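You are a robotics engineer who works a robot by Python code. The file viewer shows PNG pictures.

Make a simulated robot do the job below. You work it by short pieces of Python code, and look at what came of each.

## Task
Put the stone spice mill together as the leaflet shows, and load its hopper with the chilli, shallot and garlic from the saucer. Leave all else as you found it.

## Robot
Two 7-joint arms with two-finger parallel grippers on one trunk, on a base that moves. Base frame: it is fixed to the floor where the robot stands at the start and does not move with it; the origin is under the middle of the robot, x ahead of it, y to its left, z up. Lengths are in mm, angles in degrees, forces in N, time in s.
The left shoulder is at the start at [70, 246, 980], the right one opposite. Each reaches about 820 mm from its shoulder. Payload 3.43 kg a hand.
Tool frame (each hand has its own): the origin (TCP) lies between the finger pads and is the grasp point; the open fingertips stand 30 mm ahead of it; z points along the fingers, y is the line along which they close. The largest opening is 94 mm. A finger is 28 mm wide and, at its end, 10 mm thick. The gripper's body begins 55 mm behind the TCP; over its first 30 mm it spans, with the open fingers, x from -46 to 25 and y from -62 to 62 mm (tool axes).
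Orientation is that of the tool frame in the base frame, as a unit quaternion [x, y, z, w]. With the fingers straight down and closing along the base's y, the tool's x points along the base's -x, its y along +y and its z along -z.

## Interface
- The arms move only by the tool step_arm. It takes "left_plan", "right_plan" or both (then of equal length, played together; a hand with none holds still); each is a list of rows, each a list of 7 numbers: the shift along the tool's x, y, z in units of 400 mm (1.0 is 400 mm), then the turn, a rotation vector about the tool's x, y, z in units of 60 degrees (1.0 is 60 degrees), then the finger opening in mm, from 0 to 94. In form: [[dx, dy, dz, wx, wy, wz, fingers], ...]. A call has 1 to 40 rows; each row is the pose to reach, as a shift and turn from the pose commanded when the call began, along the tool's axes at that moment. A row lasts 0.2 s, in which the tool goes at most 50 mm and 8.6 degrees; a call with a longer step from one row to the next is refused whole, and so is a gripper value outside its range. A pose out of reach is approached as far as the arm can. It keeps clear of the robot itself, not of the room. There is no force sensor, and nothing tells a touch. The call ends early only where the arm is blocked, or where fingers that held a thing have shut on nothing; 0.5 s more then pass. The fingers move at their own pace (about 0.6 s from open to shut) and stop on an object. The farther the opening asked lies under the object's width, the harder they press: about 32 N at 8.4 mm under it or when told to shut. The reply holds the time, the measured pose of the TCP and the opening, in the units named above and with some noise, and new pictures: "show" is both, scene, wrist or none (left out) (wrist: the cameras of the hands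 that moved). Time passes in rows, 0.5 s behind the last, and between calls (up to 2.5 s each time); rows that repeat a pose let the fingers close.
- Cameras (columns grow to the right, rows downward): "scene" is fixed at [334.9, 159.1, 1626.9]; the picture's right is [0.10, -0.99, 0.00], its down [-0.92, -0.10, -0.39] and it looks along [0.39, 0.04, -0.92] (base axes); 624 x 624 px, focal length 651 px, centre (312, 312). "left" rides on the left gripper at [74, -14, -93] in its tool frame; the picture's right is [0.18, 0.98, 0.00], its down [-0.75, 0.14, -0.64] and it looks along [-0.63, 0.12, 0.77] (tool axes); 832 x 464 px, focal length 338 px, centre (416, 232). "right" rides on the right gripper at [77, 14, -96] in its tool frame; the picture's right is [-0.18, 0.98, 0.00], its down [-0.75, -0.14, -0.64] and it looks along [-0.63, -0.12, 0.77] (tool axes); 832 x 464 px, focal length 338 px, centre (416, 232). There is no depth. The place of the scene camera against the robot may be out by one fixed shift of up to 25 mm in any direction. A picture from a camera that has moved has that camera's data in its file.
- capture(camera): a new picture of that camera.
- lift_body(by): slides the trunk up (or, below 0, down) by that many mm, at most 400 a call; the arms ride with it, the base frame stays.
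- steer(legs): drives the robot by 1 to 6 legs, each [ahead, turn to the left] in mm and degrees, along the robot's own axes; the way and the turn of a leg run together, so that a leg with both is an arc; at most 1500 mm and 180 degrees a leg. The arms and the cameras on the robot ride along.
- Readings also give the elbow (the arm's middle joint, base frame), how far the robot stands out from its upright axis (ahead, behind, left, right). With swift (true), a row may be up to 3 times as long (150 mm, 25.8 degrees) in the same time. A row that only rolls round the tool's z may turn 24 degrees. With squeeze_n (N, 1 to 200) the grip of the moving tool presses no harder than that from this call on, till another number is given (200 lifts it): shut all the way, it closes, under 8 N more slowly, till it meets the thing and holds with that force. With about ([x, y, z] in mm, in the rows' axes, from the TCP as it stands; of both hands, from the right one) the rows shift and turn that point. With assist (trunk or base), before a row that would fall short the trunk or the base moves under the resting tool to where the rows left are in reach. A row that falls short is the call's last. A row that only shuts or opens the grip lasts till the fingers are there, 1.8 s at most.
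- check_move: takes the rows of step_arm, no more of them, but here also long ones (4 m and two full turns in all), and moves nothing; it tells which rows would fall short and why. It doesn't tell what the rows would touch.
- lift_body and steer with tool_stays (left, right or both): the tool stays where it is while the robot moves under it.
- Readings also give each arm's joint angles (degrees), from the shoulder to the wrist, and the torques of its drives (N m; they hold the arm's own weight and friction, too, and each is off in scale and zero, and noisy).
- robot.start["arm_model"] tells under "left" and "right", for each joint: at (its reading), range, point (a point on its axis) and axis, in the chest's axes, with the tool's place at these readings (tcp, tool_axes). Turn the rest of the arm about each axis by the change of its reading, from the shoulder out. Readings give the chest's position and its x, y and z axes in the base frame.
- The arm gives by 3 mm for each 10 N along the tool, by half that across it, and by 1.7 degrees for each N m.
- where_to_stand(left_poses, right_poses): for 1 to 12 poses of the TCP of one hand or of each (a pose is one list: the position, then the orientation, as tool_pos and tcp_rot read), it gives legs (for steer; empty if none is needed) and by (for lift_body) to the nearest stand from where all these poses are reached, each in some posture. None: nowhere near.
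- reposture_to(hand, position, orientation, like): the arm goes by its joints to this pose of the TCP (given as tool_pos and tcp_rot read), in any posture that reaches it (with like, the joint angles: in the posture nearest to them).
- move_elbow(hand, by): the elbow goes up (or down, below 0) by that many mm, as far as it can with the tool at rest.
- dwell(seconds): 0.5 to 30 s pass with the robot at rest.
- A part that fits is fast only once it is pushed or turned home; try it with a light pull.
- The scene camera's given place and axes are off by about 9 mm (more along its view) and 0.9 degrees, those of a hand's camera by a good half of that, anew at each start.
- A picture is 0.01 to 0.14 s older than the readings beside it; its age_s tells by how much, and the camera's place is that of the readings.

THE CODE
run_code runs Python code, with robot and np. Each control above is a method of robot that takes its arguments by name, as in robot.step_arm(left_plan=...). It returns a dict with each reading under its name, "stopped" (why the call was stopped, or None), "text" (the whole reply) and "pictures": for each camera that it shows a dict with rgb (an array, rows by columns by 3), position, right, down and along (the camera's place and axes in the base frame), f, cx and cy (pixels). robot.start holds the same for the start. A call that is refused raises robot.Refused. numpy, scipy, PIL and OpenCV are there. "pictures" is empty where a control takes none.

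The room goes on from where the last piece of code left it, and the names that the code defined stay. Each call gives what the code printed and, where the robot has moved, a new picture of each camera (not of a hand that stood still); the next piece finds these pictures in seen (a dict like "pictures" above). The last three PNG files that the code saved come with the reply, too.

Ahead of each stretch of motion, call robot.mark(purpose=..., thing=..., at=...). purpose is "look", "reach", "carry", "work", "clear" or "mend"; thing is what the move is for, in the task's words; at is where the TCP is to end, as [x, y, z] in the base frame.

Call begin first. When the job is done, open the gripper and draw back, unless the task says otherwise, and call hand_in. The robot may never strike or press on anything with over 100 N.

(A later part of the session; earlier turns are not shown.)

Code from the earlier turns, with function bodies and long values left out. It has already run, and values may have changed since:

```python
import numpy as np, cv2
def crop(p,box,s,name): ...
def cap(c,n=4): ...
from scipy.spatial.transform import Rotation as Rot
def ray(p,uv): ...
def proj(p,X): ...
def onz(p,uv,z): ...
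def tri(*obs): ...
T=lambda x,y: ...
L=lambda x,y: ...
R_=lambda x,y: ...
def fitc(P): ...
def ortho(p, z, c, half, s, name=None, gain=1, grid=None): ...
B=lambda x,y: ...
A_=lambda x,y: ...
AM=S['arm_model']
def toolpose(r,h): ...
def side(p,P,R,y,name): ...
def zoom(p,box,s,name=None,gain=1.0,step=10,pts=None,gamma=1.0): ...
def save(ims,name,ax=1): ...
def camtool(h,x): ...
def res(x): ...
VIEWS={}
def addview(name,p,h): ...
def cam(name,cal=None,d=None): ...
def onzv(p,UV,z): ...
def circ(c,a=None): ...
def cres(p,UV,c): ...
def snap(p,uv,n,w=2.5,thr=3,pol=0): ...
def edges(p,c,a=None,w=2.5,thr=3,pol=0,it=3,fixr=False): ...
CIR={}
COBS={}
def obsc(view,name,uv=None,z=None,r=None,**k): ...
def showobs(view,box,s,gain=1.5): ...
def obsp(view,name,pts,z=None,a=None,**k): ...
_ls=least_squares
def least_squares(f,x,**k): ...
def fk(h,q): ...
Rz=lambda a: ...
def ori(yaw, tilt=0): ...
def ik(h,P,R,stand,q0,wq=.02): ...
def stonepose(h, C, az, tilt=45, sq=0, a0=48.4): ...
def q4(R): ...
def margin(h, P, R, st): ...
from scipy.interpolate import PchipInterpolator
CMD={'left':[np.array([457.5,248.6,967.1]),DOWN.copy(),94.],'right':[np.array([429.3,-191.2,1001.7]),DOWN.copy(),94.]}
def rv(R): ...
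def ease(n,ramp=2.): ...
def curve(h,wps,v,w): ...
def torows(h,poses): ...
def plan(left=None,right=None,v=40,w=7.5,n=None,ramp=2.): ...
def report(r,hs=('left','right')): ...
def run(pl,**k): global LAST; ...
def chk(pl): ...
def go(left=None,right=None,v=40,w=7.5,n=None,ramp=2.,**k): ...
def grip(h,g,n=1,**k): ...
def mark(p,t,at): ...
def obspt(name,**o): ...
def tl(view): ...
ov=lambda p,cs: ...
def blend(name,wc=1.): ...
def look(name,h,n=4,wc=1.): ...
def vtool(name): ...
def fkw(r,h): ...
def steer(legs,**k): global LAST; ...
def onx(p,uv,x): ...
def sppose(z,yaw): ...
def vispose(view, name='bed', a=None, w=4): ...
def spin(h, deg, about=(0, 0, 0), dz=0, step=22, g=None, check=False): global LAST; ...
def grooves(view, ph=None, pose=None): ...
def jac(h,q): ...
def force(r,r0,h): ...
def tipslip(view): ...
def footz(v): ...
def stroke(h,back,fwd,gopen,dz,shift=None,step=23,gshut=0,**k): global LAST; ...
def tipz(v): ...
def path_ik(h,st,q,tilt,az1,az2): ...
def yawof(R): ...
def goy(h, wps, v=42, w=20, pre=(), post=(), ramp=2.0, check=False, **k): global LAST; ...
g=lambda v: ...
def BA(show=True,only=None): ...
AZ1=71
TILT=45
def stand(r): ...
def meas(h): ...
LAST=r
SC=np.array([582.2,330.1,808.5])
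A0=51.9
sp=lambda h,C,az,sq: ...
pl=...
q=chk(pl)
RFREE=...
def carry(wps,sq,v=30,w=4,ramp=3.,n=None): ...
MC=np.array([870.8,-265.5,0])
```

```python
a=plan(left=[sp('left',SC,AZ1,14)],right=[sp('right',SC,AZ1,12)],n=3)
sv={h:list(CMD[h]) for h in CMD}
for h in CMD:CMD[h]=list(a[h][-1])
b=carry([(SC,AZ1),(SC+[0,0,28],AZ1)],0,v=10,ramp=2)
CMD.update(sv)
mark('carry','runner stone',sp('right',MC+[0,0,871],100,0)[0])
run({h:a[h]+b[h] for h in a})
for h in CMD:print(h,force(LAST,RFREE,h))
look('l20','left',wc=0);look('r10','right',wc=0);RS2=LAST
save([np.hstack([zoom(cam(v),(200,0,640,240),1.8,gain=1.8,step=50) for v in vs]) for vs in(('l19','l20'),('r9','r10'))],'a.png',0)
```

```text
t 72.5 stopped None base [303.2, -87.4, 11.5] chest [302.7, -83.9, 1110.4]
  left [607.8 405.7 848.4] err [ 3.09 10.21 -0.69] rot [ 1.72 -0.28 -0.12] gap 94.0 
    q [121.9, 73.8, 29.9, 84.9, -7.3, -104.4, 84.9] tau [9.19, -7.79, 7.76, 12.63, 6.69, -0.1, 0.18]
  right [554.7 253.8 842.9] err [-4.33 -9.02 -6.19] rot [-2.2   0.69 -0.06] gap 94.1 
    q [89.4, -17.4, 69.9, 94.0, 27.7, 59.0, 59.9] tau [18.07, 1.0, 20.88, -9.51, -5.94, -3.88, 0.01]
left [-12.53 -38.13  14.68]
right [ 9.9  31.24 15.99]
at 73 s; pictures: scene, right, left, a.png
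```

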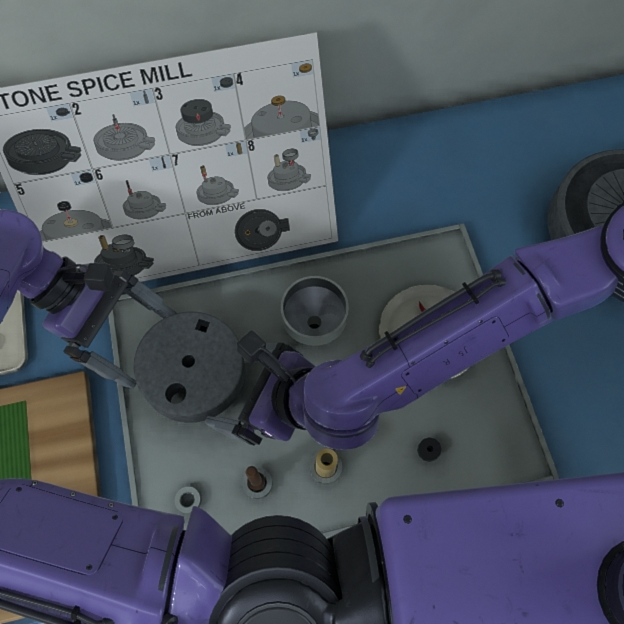

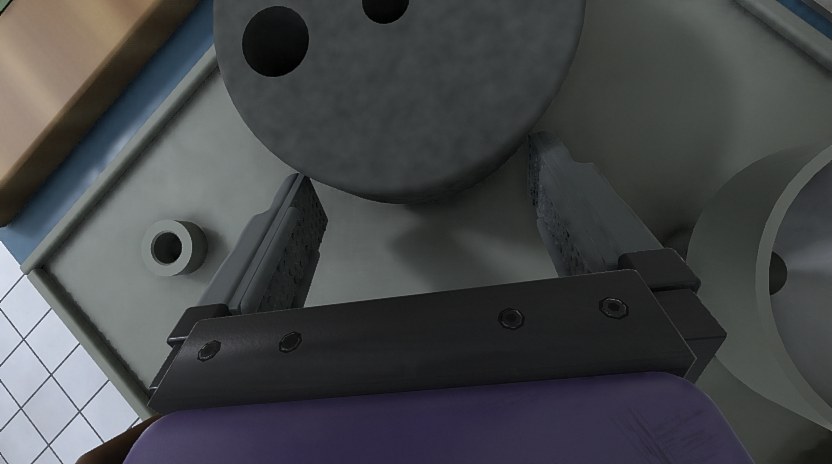

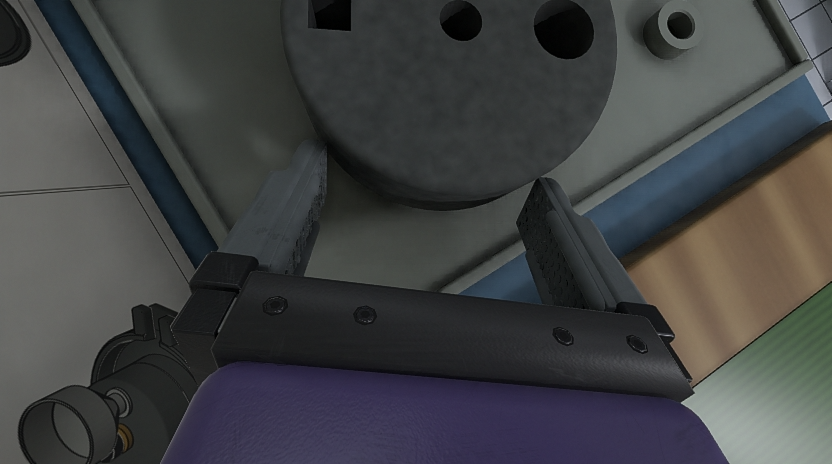

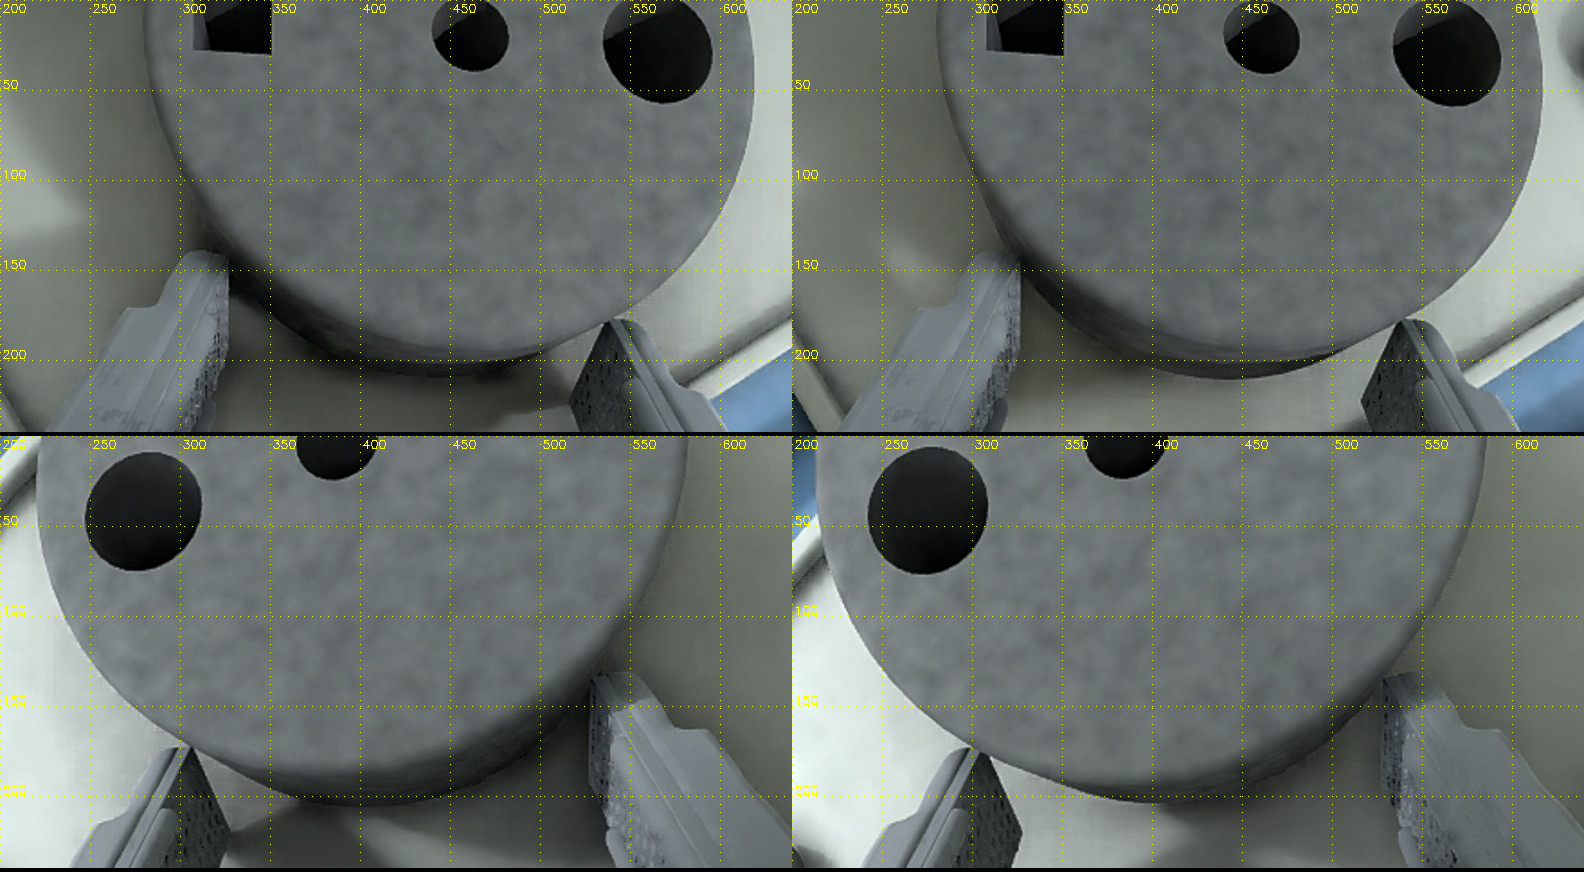

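```python
from scipy.optimize import nnls
A=[];bb=[]
def addk(h,v1,v0):
    W1,W0=VIEWS[v1],VIEWS[v0];r,r0_=W1['r'],W0['r'];C=np.array(r['chest axes']).T
    er=lambda W:np.r_[W['tool'][0]-W['cmd'][0],np.radians(rv(W['tool'][1]@W['cmd'][1].T))]
    e=er(W1)-er(W0);e=np.r_[C.T@e[:3]/1000,C.T@e[3:]]
    J=jac(h,r[h+'_joint angles']);dt=np.array(r[h+'_joint torques'])-r0_[h+'_joint torques'];w=np.array([1,1,1,.25,.25,.25])*1000
    A.append(-J*dt*w[:,None]);bb.append(e*w)
for v in('l18','r8','l7'):blend(v,0)
addk('left','l8','l7');addk('left','l10','l9');addk('left','l19','l18');addk('left','l20','l18');addk('right','r9','r8');addk('right','r10','r8')
G=np.zeros((7,3));G[:2,0]=1;G[2:4,1]=1;G[4:,2]=1
c3,rs=nnls(np.vstack(A)@G,np.concatenate(bb));CJ=G@c3;print(1/c3,rs,(np.vstack(A)@CJ-np.concatenate(bb)).reshape(-1,6))
C0=SC+[0,0,28];AZ2=100
wp=[(C0,AZ1),(SC+[5,-5,112],AZ1),([720,60,958],(AZ1+AZ2)/2),(MC+[0,0,960],AZ2)]
pl=carry(wp,0,v=30)
st=stand(LAST);q={h:np.array(LAST[h+'_joint angles']) for h in CMD}
for i in range(0,len(pl['left'])):
    o=[];cs=0
    for h in CMD:
        P,R,_=pl[h][i];q[h],e,el=ik(h,P,R,st,q[h]);J=jac(h,q[h]);Rb=Rz(st[2]);d=Rb.T@R@np.array([13.5,0,30.6])/1000
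        Jc=J[:3]+np.cross(J[3:].T,d).T;ex=R[:,2]*[1,1,0];ex=Rb.T@ex/np.linalg.norm(ex);Cm=Jc@np.diag(CJ)@Jc.T*1000
        F=ex*35+[0,0,9];dx=-Cm@F;cs+=dx@ex;o+=[(Rb@dx).round(1),(Jc.T@F).round(0)]
    if i%3==0 or i==len(pl['left'])-1:print(i,round(cs,1),*o)
```

```text
[ 985.55 1029.08  301.19] 11.728448134487053 [[ 2.45 -1.85 -4.07 -0.52 -1.25  0.14]
 [ 3.19  0.56 -2.71 -1.05 -1.49  1.44]
 [-1.57  0.75  0.64  0.81  1.21  0.04]
 [-4.38  0.61  1.58 -0.52  2.31  1.09]
 [ 1.99  3.23 -3.32  0.12  0.63 -0.47]
 [ 0.07  1.36 -3.88  2.91  0.17 -0.81]]
0 -15.0 [ 0.3  7.4 -2.1] [-2. -2.  1. 13.  5. -0.  0.] [-6.3 -6.3 -9.6] [  7.   2.  10. -10.  -5.  -3.   0.]
3 -14.1 [-0.5  7.1 -3. ] [-1. -1.  1. 12.  6.  1.  0.] [-6.4 -5.7 -9.7] [  6.   3.   9. -11.  -5.  -3.   0.]
6 -14.5 [ 0.1  8.  -4.5] [ 0. -3.  3. 12.  6.  2.  0.] [ -4.1  -5.9 -10. ] [ 5.  0. 10. -9. -4. -4.  0.]
9 -14.8 [ 1.1  8.5 -5.2] [ 1. -5.  6. 12.  6.  2.  0.] [-1.8 -5.9 -9.6] [ 5. -3. 11. -7. -3. -5.  0.]
12 -14.8 [ 1.7  8.8 -5.6] [ 2. -7.  9. 11.  6.  2.  0.] [-0.1 -5.8 -8.7] [ 5. -6. 10. -3. -1. -6.  0.]
15 -15.3 [ 2.1  9.2 -6. ] [ 2. -8. 12.  8.  5.  2.  0.] [ 1.5 -6.1 -7.1] [ 5. -9.  8.  3.  1. -5.  0.]
18 -17.5 [ 2.3  9.9 -6.7] [  3. -10.  14.   5.   4.   3.   0.] [ 3.7 -7.5 -6. ] [  4. -12.   7.   7.   3.  -3.   0.]
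21 -20.9 [ 2.8 10.8 -7.4] [  3. -10.  16.   2.   4.   3.   0.] [  5.  -10.   -6.4] [  4. -13.   6.  10.   5.  -1.   0.]
24 -23.9 [ 3.5 11.3 -7.6] [  4. -11.  15.  -0.   3.   4.   0.] [  4.7 -12.6  -7.6] [  4. -15.   6.  11.   6.   1.   0.]
27 -24.8 [ 4.  11.4 -7.3] [  4. -11.  14.  -1.   3.   4.   0.] [  3.9 -13.8  -8.3] [  4. -15.   6.  12.   7.   2.   0.]
at 73 s; pictures: none, as the robot has not moved
```

```python
wp=[(C0,AZ1),(SC+[5,-5,115],AZ1),([720,60,963],(AZ1+AZ2)/2),(MC+[0,0,963],AZ2)]
pl=carry(wp,0,v=30)
n=len(pl['left'])
for h in pl:
    for i,(P,R,g) in enumerate(pl[h]):
        ex=R[:,2]*[1,1,0];ex/=np.linalg.norm(ex);pl[h][i]=(P+ex*3.2*np.clip((i-13)/10,0,1),R,g)
q=chk(pl)
if 'every row' in q['text']:
    run(pl);look('l21','left',6,wc=0);look('r11','right',6,wc=0);look('s4','scene');RS3=LAST
```

```text
28 rows: every row is in reach
t 78.5 stopped None base [303.2, -87.4, 11.5] chest [304.3, -86.2, 1108.9]
  left [ 861.8 -189.   967.4] err [ 2.45 11.55 -8.19] rot [ 2.3   0.6  -1.21] gap 94.0 
    q [112.9, -9.8, 54.3, 61.4, 1.8, -47.0, 132.7] tau [21.73, -6.65, 21.15, -7.61, 4.84, 5.17, 0.39]
  right [ 888.6 -348.7  972.2] err [  6.   -16.28  -3.39] rot [-1.55 -0.45 -0.55] gap 94.1 
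    q [102.2, 73.6, 75.3, 81.4, 107.0, 98.0, -114.9] tau [14.76, -16.57, 13.44, 11.5, 7.43, 3.1, 0.34]
at 79 s; pictures: scene, right, left
```

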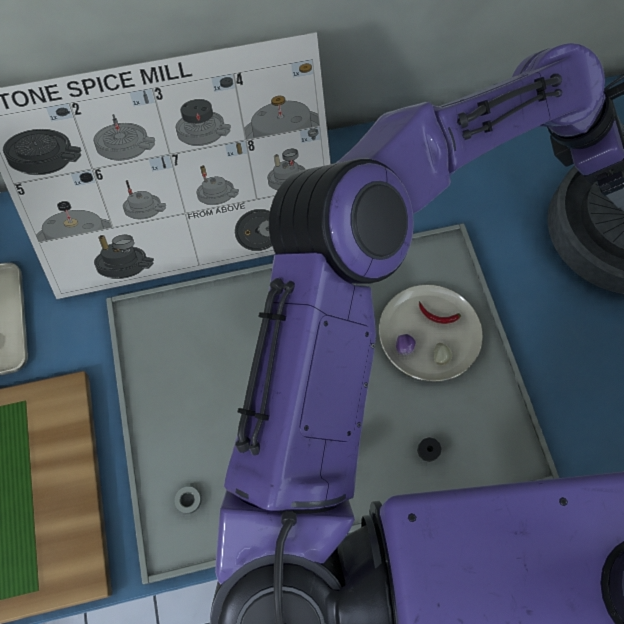

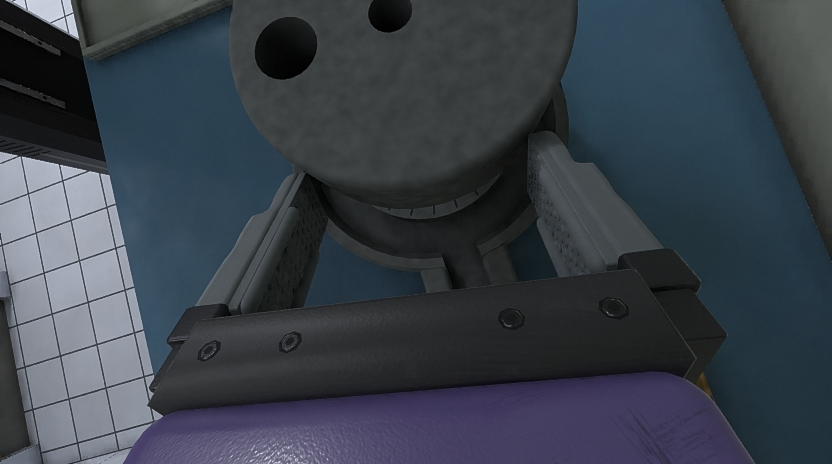

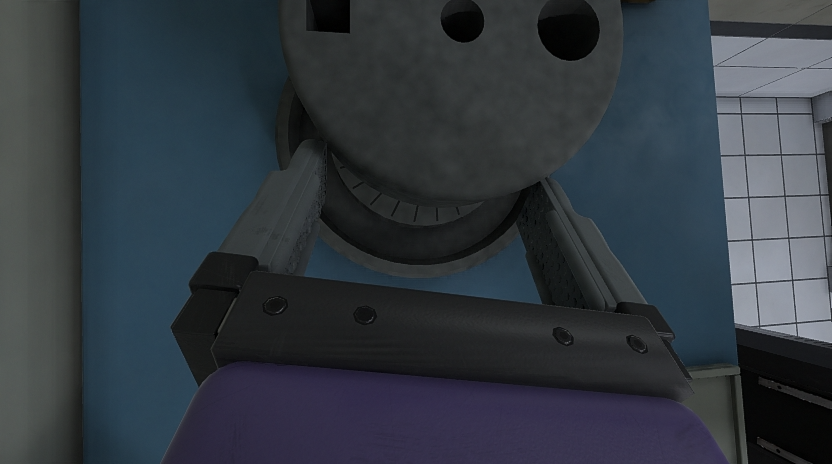

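```python
def posecam(view,P,R):
    T_=tl(view);c=dict(T_);c['position']=P+R@T_['position']
    for k in('right','down','along'):c[k]=R@T_[k]
    return c
def inframe(c,P,R):
    d=dict(c);d['position']=R.T@(c['position']-P)
    for k in('right','down','along'):d[k]=R.T@c[k]
    return d
RV=lambda x:Rot.from_rotvec(np.radians(x)).as_matrix()
# rim circles from the earlier close views
ob={'in':[],'out':[]}
for v in('l6','l7','l11','l15'):
    P,R=grooves(v);c=posecam(v,P,R);yaw=yawof(R)
    for k,r_,pol in(('in',102,1),('out',109.3,0)):
        E,cc=edges(c,np.r_[CIR['bed'][:2],838.5,r_],a=yaw+np.r_[np.arange(25,75,3),np.arange(-60,-25,3)],w=3,pol=pol,thr=.3);ob[k].append((c,E))
RIM={}
for k in ob:
    q=_ls(lambda x:np.concatenate([cres(c,E,np.r_[CIR['bed'][:2],x]) for c,E in ob[k]]),[838.5,105],loss='cauchy',f_scale=.4);RIM[k]=np.r_[CIR['bed'][:2],q.x];print(k,q.x,np.std(q.fun))
STM={'c':np.array([0,0,0,8.55]),'f':np.array([44.05,0,0,13.22]),'t':np.array([0,0,-1.5,69.3]),'b':np.array([0,0,-44,70.])}
def stonefit(vl,vr,clicks,az,mill=True,draw='a.png'):
    vs={'left':vl,'right':vr};T0={h:vtool(vs[h]) for h in vs}
    Xc=tri((cam(vl),clicks[0]),(cam(vr),clicks[2]))[0];Xf=tri((cam(vl),clicks[1]),(cam(vr),clicks[3]))[0]
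    ya=np.degrees(np.arctan2(*(Xf-Xc)[1::-1]));x=np.zeros(18)
    def un(x):
        return {h:posecam(vs[h],T0[h][0]+x[6*i:6*i+3],RV(x[6*i+3:6*i+6])@T0[h][1]) for i,h in enumerate(vs)},Xc+x[12:15],RV(x[15:18])@Rz(ya)
    for it in range(3):
        cs,Ps,Rs=un(x);O=[]
        for i,h in enumerate(vs):
            a0=az-180*i;c=inframe(cs[h],Ps,Rs)
            for j,k in enumerate('cf'):
                m=STM[k].copy();m[:2]=onz(c,clicks[2*i+j],0)[:2];O.append((h,1,STM[k],edges(c,m,pol=1,w=3,thr=1)[0]))
            if it:
                O.append((h,1,STM['t'],edges(c,STM['t'],a=a0-ya+np.r_[np.arange(60,95,3),np.arange(-95,-60,3)],w=2,thr=.5,it=1)[0]))
                if mill:
                    for m,w_,pol in((CIR['bed'],25,-1),(RIM['in'],38,1),(RIM['out'],38,0)):
                        a=a0+np.arange(-w_,w_+1,2.)
                        if m[3]>80:a=a[np.abs((a+63+180)%360-180)>19]
                        if m[3]<80 and mill==2:continue
                        try:O.append((h,0,m,edges(cs[h],m,a=a,w=4 if it==1 else 2,pol=pol,thr=.4,fixr=True)[0]))
                        except Exception as e:print('miss',h,m)
        def f(x):
            cs,Ps,Rs=un(x)
            return np.concatenate([cres(inframe(cs[h],Ps,Rs) if s else cs[h],E,m)/.3*min(1,np.sqrt(10/len(E))) for h,s,m,E in O if len(E)]+[x[0:3]/2.5,x[3:6]/.3,x[6:9]/2.5,x[9:12]/.3])
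        q=_ls(f,x,loss='soft_l1',f_scale=2);x=q.x
    cs,Ps,Rs=un(x);sd=np.sqrt(np.diag(np.linalg.inv(q.jac.T@q.jac)))
    print('cost %.1f'%q.cost,'tool corr',x[:12],'sd',sd[12:]);b=CIR['bed'][:3]
    print('top-bed',Ps-b,'bottom-bed',Ps+Rs@[0,0,-45]-b,'axis deg',np.degrees(Rs[:2,2]),'yaw',np.degrees(np.arctan2(Rs[1,0],Rs[0,0])))
    for i,h in enumerate(vs):print(h,'tips in stone',[(Rs.T@(T0[h][0]+x[6*i:6*i+3]+T0[h][1]@[13.8,y,30.6]-Ps)).round(1) for y in(-47,47)])
    if draw:save([zoom(cs[h],(200,0,650,300),2.6,gain=2,step=50,pts=[np.vstack([E for g,s,m,E in O if g==h]),proj(cs[h],circ(np.r_[b[:2],b[2]+67.5,3]))]) for h in vs],draw,0)
    return Ps,Rs
Ps,Rs=stonefit('l21','r11',[(462,20),(568,29),(390,13),(286,48)],AZ2)
```

```text
l6 phase 12.06 tool [ 872.62 -264.89  962.48] zaxis [ 0.16 -0.01] rms 2.51
l7 phase 12.07 tool [ 872.59 -264.94  908.37] zaxis [0.13 0.07] rms 2.00
l11 phase 12.00 tool [ 870.71 -264.18  903.24] zaxis [-0.18  0.28] rms 1.90
l15 phase 12.09 tool [ 872.44 -266.56  967.68] zaxis [ 0.06 -0.15] rms 2.66
in [841.7   99.66] 0.15171056035848432
out [839.   109.44] 0.4659842514655697
cost 43.6 tool corr [ 0.15  2.07 -2.18  0.1   0.05 -0.18 -0.56 -0.45 -1.88 -0.11 -0.01  0.2 ] sd [0.46 0.33 0.41 0.24 0.21 0.24]
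top-bed [  2.97  -1.19 125.43] bottom-bed [ 3.5  -3.42 80.49] axis deg [-0.68  2.85] yaw -163.32847236607
left tips in stone [array([-54.1, -44.3, -18.3]), array([ 39. , -57.1, -17.6])]
right tips in stone [array([ 53. ,  45.2, -17.5]), array([-40.3,  57.1, -17.6])]
at 79 s; pictures: a.png
```

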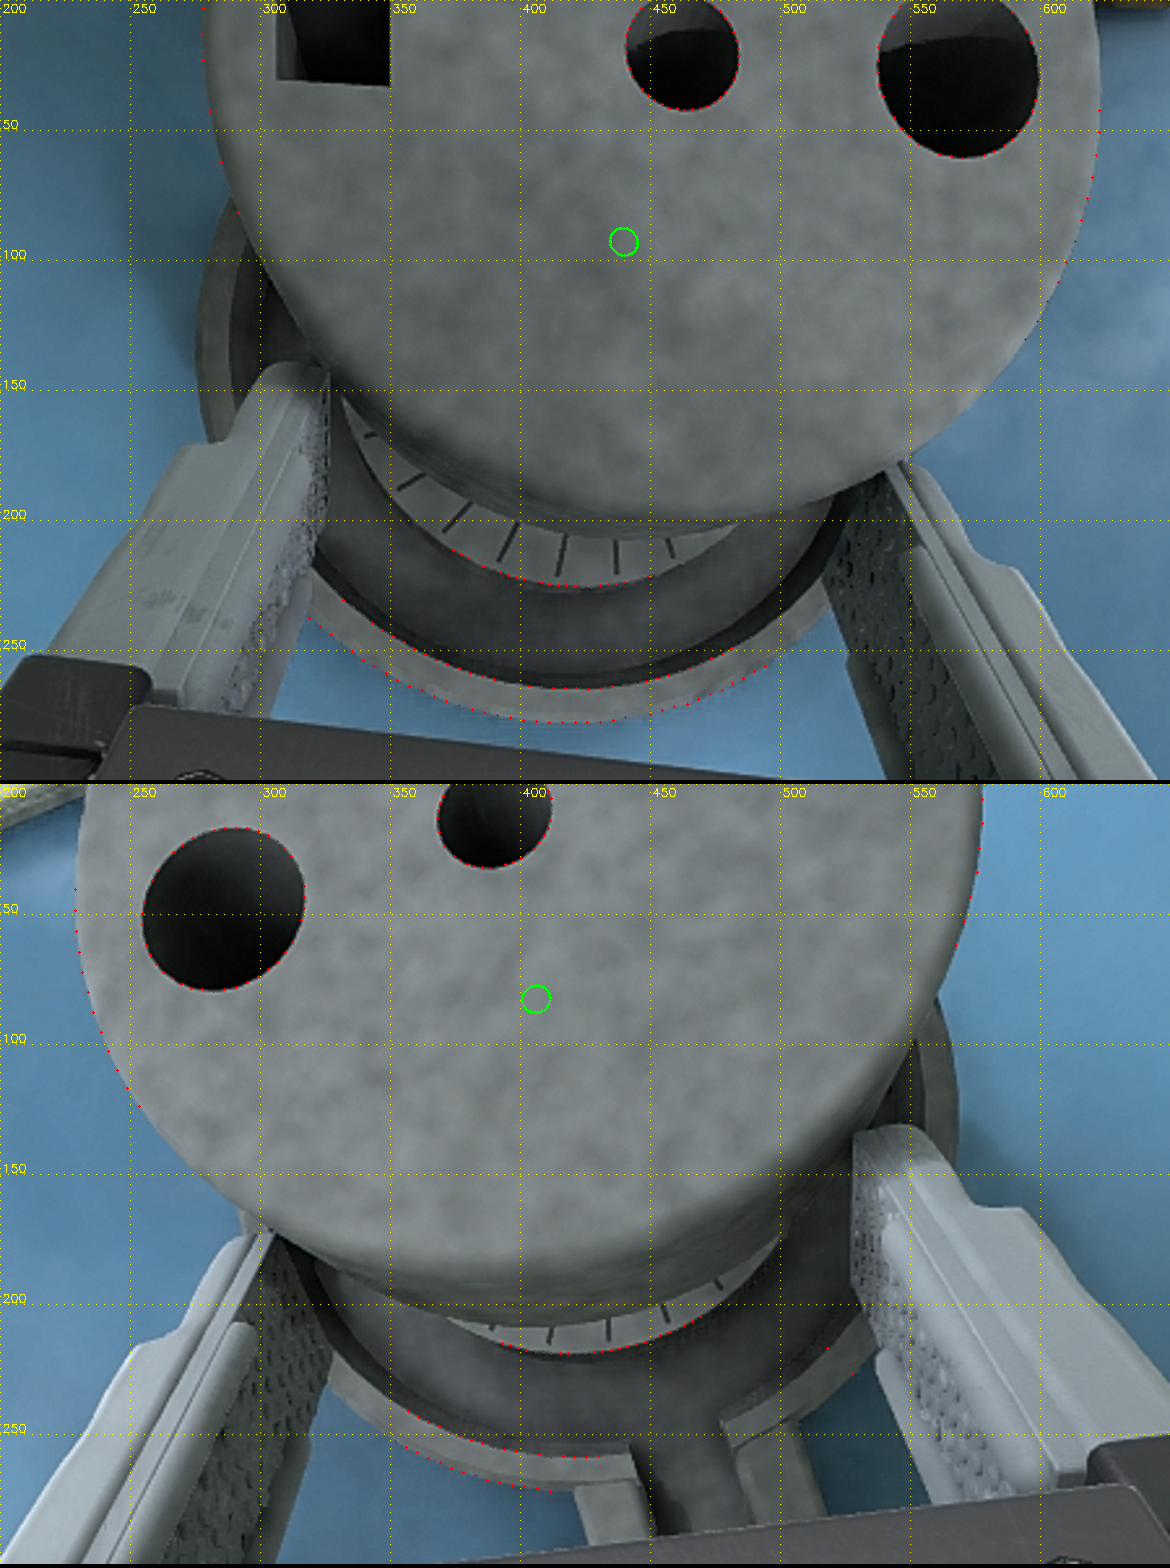

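```python
def stonemove(Ps,Rs,zs,v=8):
    ax=np.cross(Rs[:,2],[0,0,1]);dR=Rot.from_rotvec(ax).as_matrix();b=CIR['bed'][:3]
    return go(**{h:[(b+[0,0,z+45]+dR@(CMD[h][0]-Ps),dR@CMD[h][1],94.) for z in zs] for h in CMD},v=v,w=1.5)
stonemove(Ps,Rs,[72,53])
look('l22','left',6,wc=0);look('r12','right',6,wc=0);RS4=LAST
Ps,Rs=stonefit('l22','r12',[(462,20),(568,29),(390,13),(286,48)],AZ2)
```

```text
t 80.3 stopped None base [303.3, -87.4, 11.5] chest [304.2, -86.1, 1108.9]
  left [ 858.8 -186.5  946. ] err [ 2.36 13.12 -5.61] rot [ 2.22  0.56 -0.91] gap 94.0 
    q [112.5, -11.7, 51.8, 61.1, 1.5, -46.7, 133.6] tau [20.88, -6.61, 19.52, -7.64, 4.53, 5.15, 0.22]
  right [ 884.1 -347.4  942.7] err [  4.44 -16.08  -2.09] rot [-1.81 -0.67 -0.65] gap 94.1 
    q [98.2, 73.7, 74.3, 80.7, 111.8, 94.1, -117.9] tau [14.67, -16.99, 13.94, 11.61, 7.49, 3.33, 0.32]
cost 56.4 tool corr [ 0.73  1.49 -2.58  0.06  0.02 -0.26  0.52 -0.94 -1.67 -0.14 -0.14  0.27] sd [0.38 0.25 0.34 0.23 0.21 0.25]
top-bed [ 0.12 -0.42 99.9 ] bottom-bed [ 0.2  -0.09 54.9 ] axis deg [-0.11 -0.43] yaw -163.11064469829324
left tips in stone [array([-54.2, -44.4, -18.2]), array([ 38.9, -57.2, -17.4])]
right tips in stone [array([ 52.9,  45. , -17.4]), array([-40.3,  57.2, -17.5])]
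at 80 s; pictures: scene, right, left, a.png
```

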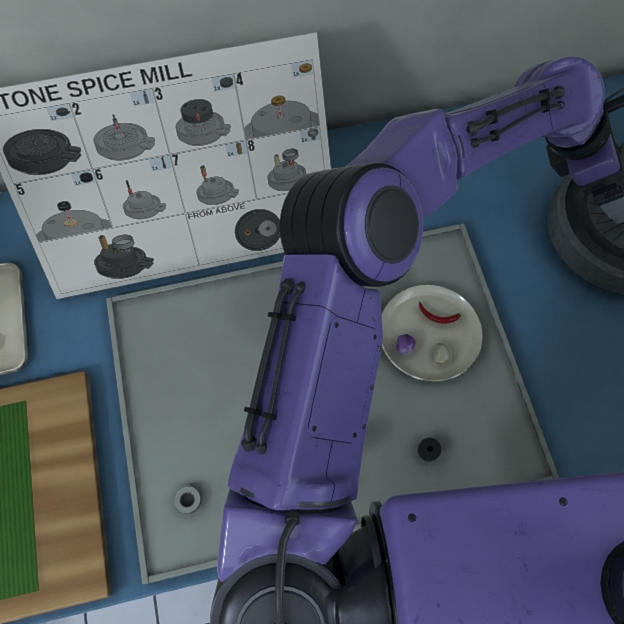

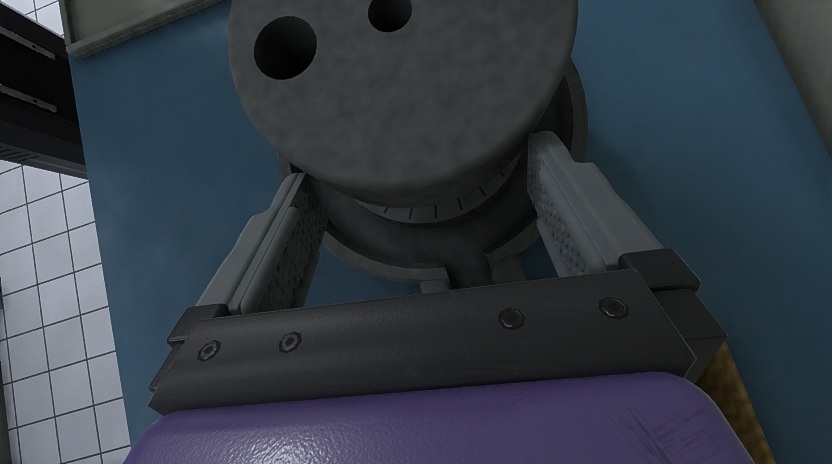

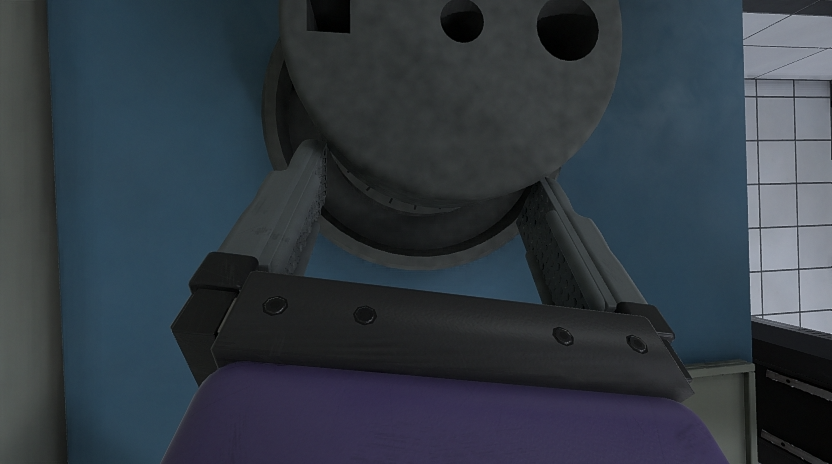

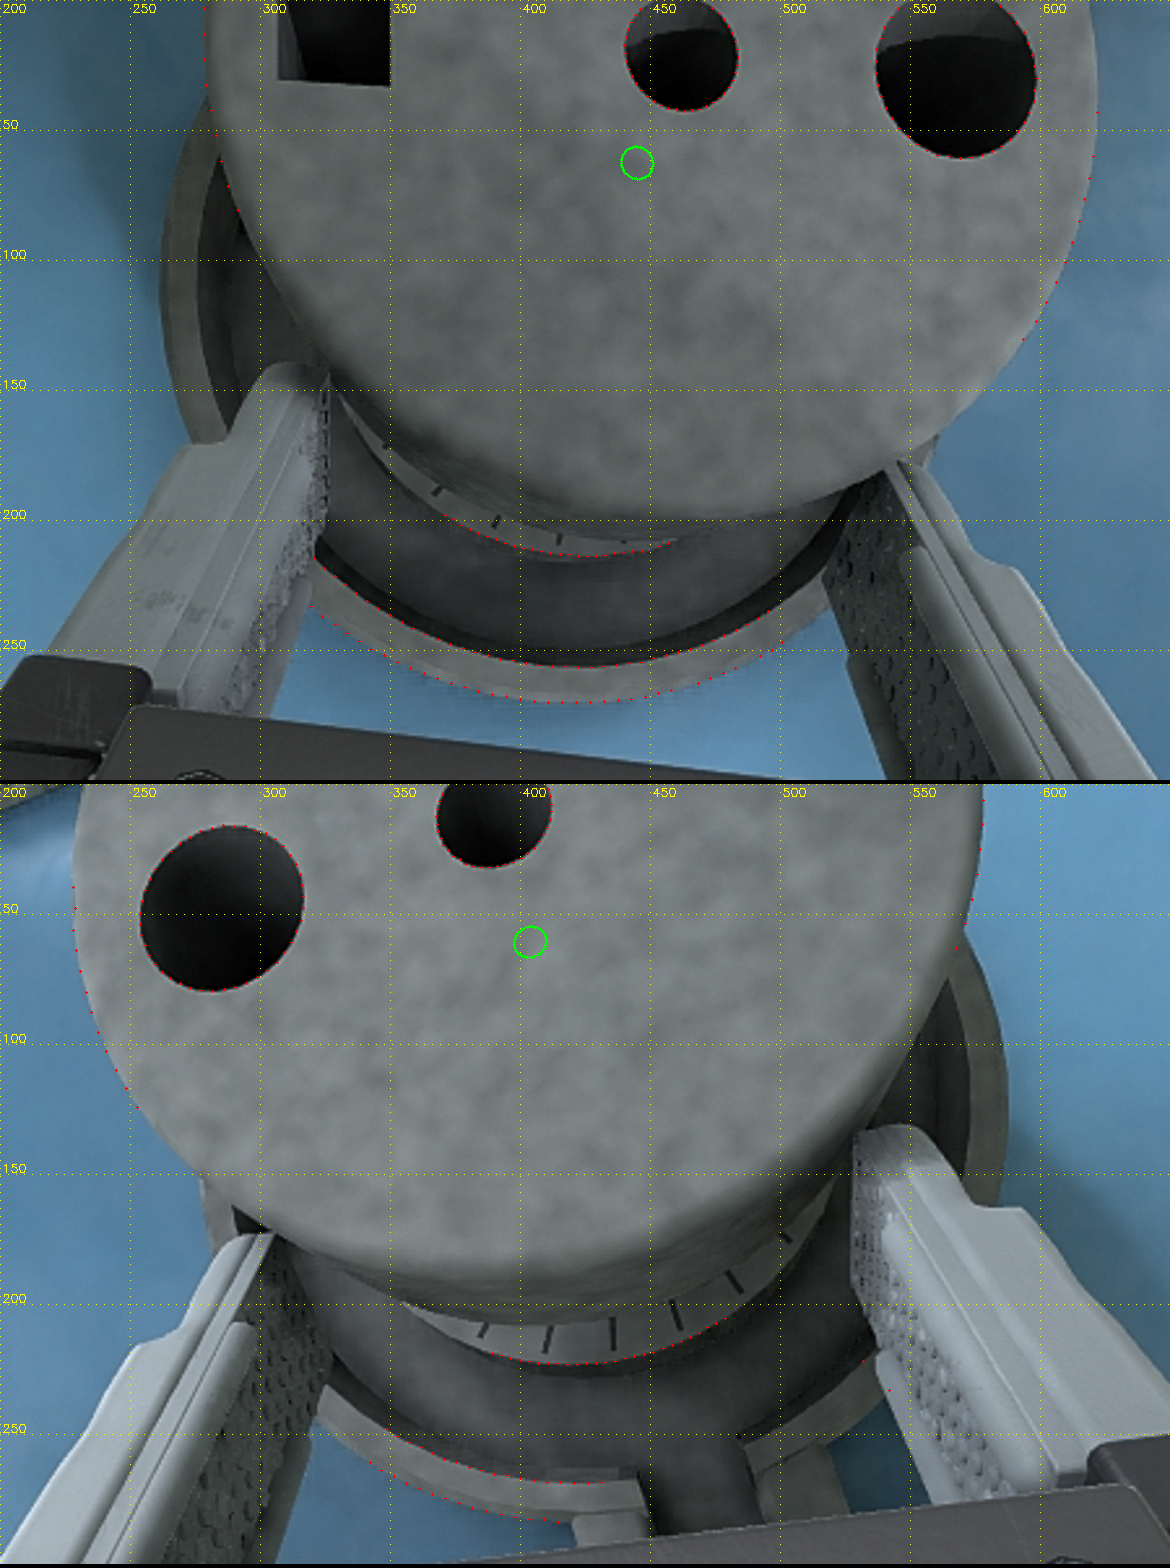

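```python
stonemove(Ps,Rs,[51,38],v=6)
look('l23','left',6,wc=0);look('r13','right',6,wc=0);RS5=LAST
for h in CMD:print(h,force(LAST,RS4,h))
Ps,Rs=stonefit('l23','r13',[(462,20),(568,29),(390,13),(286,48)],AZ2,mill=2)
if (Ps-CIR['bed'][:3])[2]-45<41:
    stonemove(Ps,Rs,[-3],v=9)
    look('l24','left',6,wc=0);look('r14','right',6,wc=0)
    for h in CMD:print(h,force(LAST,RS5,h))
    Ps,Rs=stonefit('l24','r14',[(462,20),(568,29),(390,13),(286,48)],AZ2,mill=2)
```

```text
t 81.7 stopped None base [303.3, -87.4, 11.5] chest [304.1, -86.0, 1108.9]
  left [ 857.1 -187.6  928.6] err [ 0.76 11.56 -5.64] rot [ 2.13  0.74 -0.96] gap 94.0 
    q [110.3, -11.9, 51.3, 60.5, 1.4, -45.5, 132.0] tau [20.39, -7.42, 20.13, -7.7, 4.32, 4.85, 0.26]
  right [ 883.6 -346.8  923.3] err [  4.06 -15.88  -5.06] rot [-1.71 -0.43 -0.49] gap 94.1 
    q [96.5, 73.0, 73.6, 80.1, 112.7, 92.3, -118.6] tau [15.14, -16.95, 14.1, 11.74, 7.49, 3.51, 0.26]
left [ 0.47 -1.94 -0.69]
right [-0.68 -0.14  1.03]
cost 54.9 tool corr [ 0.49  2.57 -3.63  0.18  0.   -0.18  0.13  0.23 -2.76 -0.14  0.07  0.19] sd [0.38 0.32 0.83 0.27 0.22 0.24]
top-bed [ 0.11 -0.31 81.08] bottom-bed [-0.38  0.86 36.1 ] axis deg [ 0.63 -1.49] yaw -163.16705235271073
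left tips in stone [array([-54. , -44.4, -18.2]), array([ 39.1, -57.1, -17.7])]
right tips in stone [array([ 52.9,  45.2, -17.2]), array([-40.3,  57.1, -17.1])]
t 83.8 stopped None base [303.3, -87.4, 11.5] chest [304.1, -86.1, 1108.8]
  left [ 858.1 -184.4  888.2] err [ 1.94 14.31 -5.07] rot [ 2.01  0.42 -0.55] gap 94.0 
    q [104.5, -10.9, 51.6, 60.8, -2.3, -40.0, 127.5] tau [21.57, -8.26, 20.7, -5.38, 4.06, 4.34, 0.3]
  right [ 885.  -345.6  887.6] err [  5.59 -15.03  -3.46] rot [-1.54 -0.57 -0.23] gap 94.1 
    q [93.2, 71.9, 72.2, 79.5, 114.1, 87.4, -119.9] tau [15.35, -16.23, 14.0, 11.77, 7.18, 3.45, 0.41]
left [-8.52  4.14  4.94]
right [-1.05 -1.34  0.8 ]
cost 52.0 tool corr [ 0.74  0.59 -2.13  0.1   0.17 -0.36  0.47 -0.59 -1.03 -0.34 -0.21  0.38] sd [0.27 0.19 0.61 0.26 0.24 0.28]
top-bed [ 0.21  0.66 44.41] bottom-bed [ 0.51  0.4  -0.59] axis deg [-0.38  0.32] yaw -162.7589006115774
left tips in stone [array([-54.3, -44.3, -18.2]), array([ 38.8, -57.1, -17.5])]
right tips in stone [array([ 52.8,  44.9, -17. ]), array([-40.4,  57.1, -17.1])]
at 84 s; pictures: scene, right, left, a.png
```

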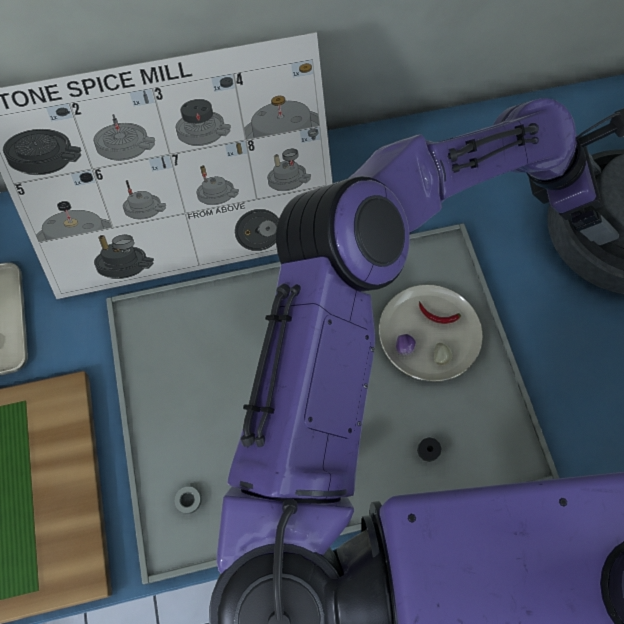

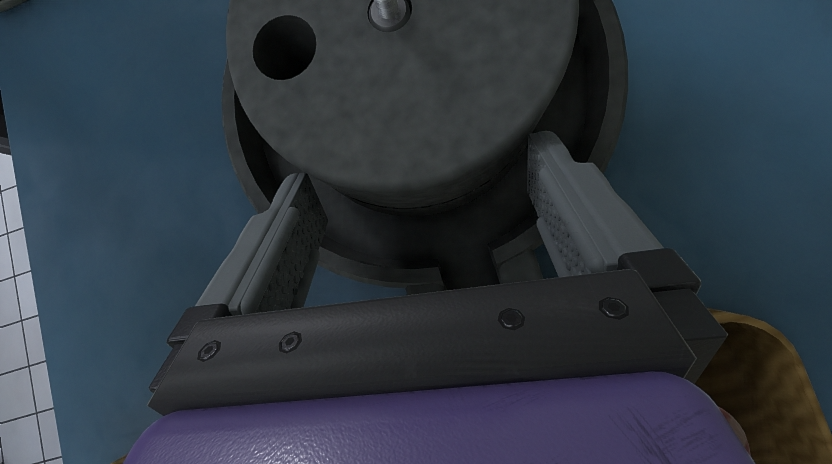

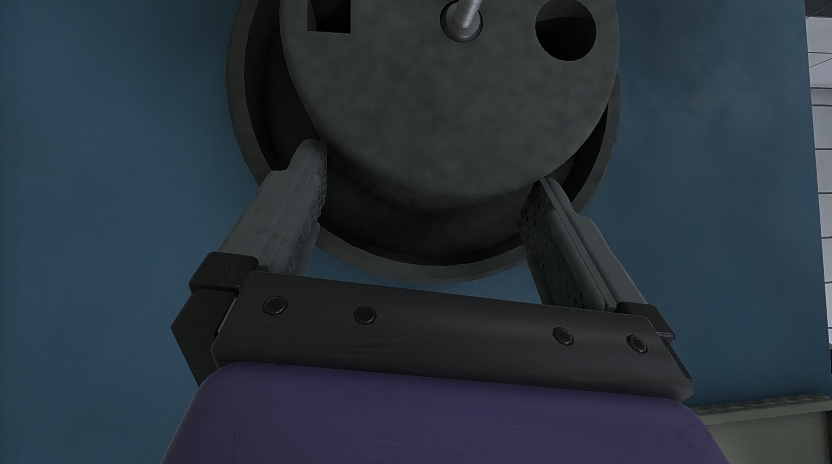

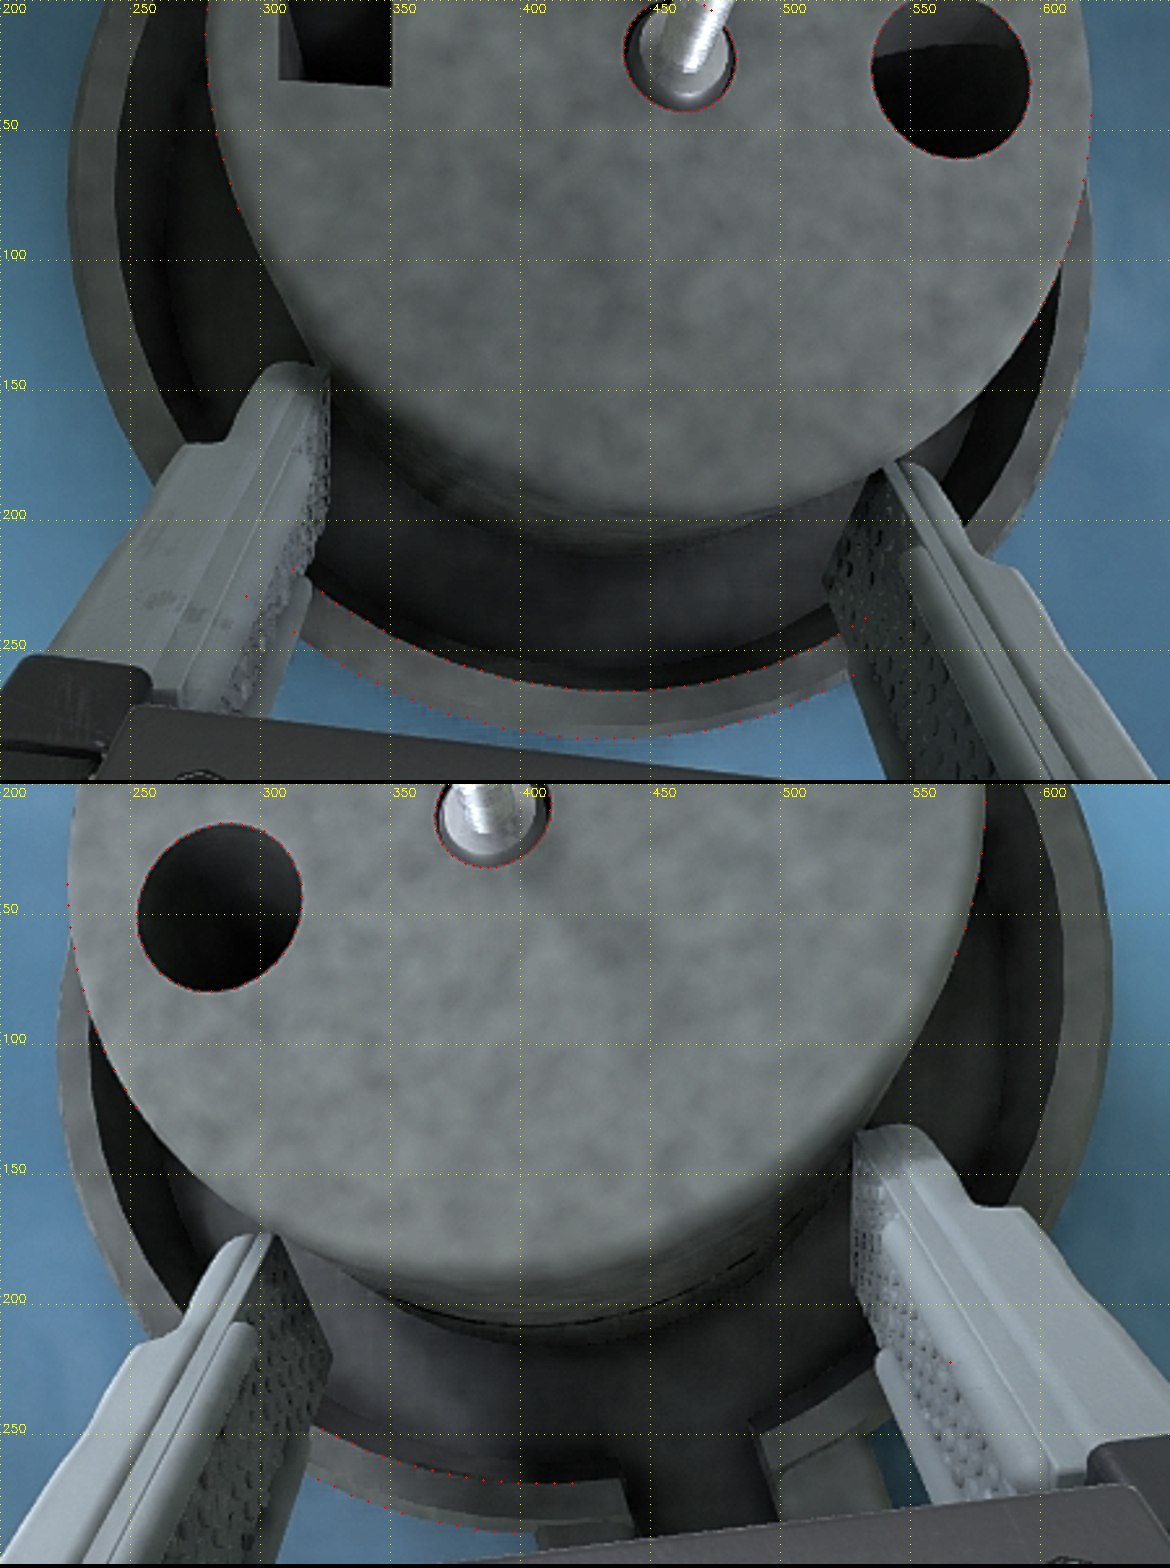

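```python
st=stand(RFREE);print(st)
tg={'wash':[545.7,147.2,817],'nut':[511.5,9.7,818],'peg':[447,227,870],'sleeve':[476.4,142,850],'hop':[666,175.6,880],'food':[680,20,825],'mill':[870.8,-265.5,935],'millhi':[870.8,-265.5,1060]}
for hd in(37,):
  s_=(st[0],st[1],hd,st[3])
  for nm,P in tg.items():
    for q0 in([125,35,55,100,-40,-80,0.],[125,35,55,100,95,80,0.]):
        q=np.array(q0,float);rg=np.array(AM['right']['range']);Pc=Rz(hd).T@(np.array(P)-[st[0],st[1],st[3]])
        def f(q):
            p,R,_=fk('right',q);return np.r_[p-Pc,(R[:,2]-[0,0,-1])*300,(q-q0)*.02]
        q=_ls(f,q,bounds=(rg[:,0],rg[:,1])).x;p,R,pts=fk('right',q)
        print(nm,q.round(),'yaw at j7=0: %.0f'%(yawof(R)+hd),'err %.1f'%np.linalg.norm(p-Pc),(Rz(hd)@pts[3]+[st[0],st[1],st[3]]).round())
```

```text
(301.1, -85.8, np.float64(11.525683977728008), 1110.0)
wash [108.   5.  59. 111. -64. -67.  -0.] yaw at j7=0: 154 err 0.0 [ 730.  -71. 1184.]
wash [109.   4.  58. 111.  81.  65.   0.] yaw at j7=0: -62 err 0.0 [ 726.  -69. 1191.]
nut [107.  18.  57. 140. -81. -71.  -0.] yaw at j7=0: 177 err 0.0 [ 766. -130. 1178.]
nut [114.  14.  54. 140.  66.  63.   0.] yaw at j7=0: -39 err 0.0 [ 749. -116. 1210.]
peg [112. -16.  68.  93. -47. -74.  -0.] yaw at j7=0: 157 err 0.0 [ 645.   -3. 1203.]
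peg [112. -16.  68.  93.  92.  74.   0.] yaw at j7=0: -65 err 0.0 [ 646.   -3. 1202.]
sleeve [112.  -2.  66. 114. -59. -70.  -0.] yaw at j7=0: 165 err 0.0 [ 700.  -46. 1206.]
sleeve [113.  -3.  65. 114.  84.  68.   0.] yaw at j7=0: -53 err 0.0 [ 696.  -46. 1211.]
hop [114.  14.  58. 100. -48. -74.  -0.] yaw at j7=0: 131 err 0.0 [ 747. -117. 1214.]
hop [114.  14.  58. 100.  91.  74.   0.] yaw at j7=0: -90 err 0.0 [ 747. -117. 1215.]
food [115.  41.  47. 128. -72. -68.  -0.] yaw at j7=0: 136 err 0.0 [ 785. -246. 1191.]
food [119.  38.  43. 128.  74.  64.  -0.] yaw at j7=0: -80 err 0.0 [ 780. -237. 1207.]
mill [ 114.  108.   73.  120.  -51. -122.   -0.] yaw at j7=0: 92 err 0.0 [ 634. -499. 1077.]
mill [106. 107.  79. 120.  48. 119.  -0.] yaw at j7=0: 190 err 0.0 [ 634. -501. 1089.]
millhi [ 116.  100.   91.  114.  -16. -156.   -0.] yaw at j7=0: 119 err 0.0 [ 664. -484. 1101.]
millhi [107. 100.  99. 114.  34. 152.  -0.] yaw at j7=0: 168 err 0.0 [ 661. -486. 1108.]
at 84 s; pictures: none, as the robot has not moved
```

```python
ex={h:(lambda e:e/np.linalg.norm(e))(CMD[h][1][:,2]*[1,1,0]) for h in CMD}
mark('clear','runner stone',CMD['right'][0]-ex['right']*42+[0,0,75])
go(**{h:[(CMD[h][0]-ex[h]*24+[0,0,-1],None,94),(CMD[h][0]-ex[h]*42+[0,0,75],None,94)] for h in CMD},v=22,ramp=3)
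look('l25','left',6);look('r15','right',6)
for h in CMD:print(h,meas(h)[0]-CMD[h][0])
b=CIR['bed']
CIR['m_feed']=np.r_[Ps+Rs@[44.05,0,0],13.22]
for v in('l25','r15'):obsc(v,'m_feed',w=6,pol=1)
BC=np.array([301.3,-85.5,0]);TURN=24
def pre(P,R):return BC+Rz(-TURN)@(np.array(P,float)-BC),Rz(-TURN)@R
pl=plan(left=[([740,120,1040],ori(75,22),94),([540,400,1070],ori(50,0),94)],right=[([790,-260,995],ori(-92,26),80),(*pre([545.7,147.2,905],ori(-90)),50)],v=45)
chk(pl)
save([zoom(cam(v),(300,0,560,200),3,gain=2,step=20) for v in('l25','r15')],'a.png')
```

```text
t 85.9 stopped None base [303.3, -87.4, 11.5] chest [302.2, -86.2, 1109.2]
  left [ 849.9 -158.1  967. ] err [ 1.04 -0.75 -1.27] rot [ 0.04 -0.07  0.19] gap 93.5 
    q [115.6, -3.2, 53.4, 71.4, 1.6, -41.2, 129.3] tau [17.31, 3.33, 6.7, -4.92, 0.41, 0.48, 0.02]
  right [ 886.1 -372.6  965.9] err [-0.59 -0.67 -0.16] rot [0.19 0.09 0.25] gap 94.0 
    q [101.7, 73.6, 73.2, 76.2, 109.1, 101.8, -122.7] tau [12.04, -2.45, 8.48, -0.74, 0.81, 0.39, 0.06]
left [ 1.08 -0.24 -1.18]
right [-0.09 -1.02 -0.06]
l25 m_feed 45 [ 826.61 -282.08  890.84   13.43] rms 0.11
r15 m_feed 45 [ 826.79 -276.    890.84   13.39] rms 0.12
17 rows: every row is in reach
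at 86 s; pictures: scene, right, left, a.png
```

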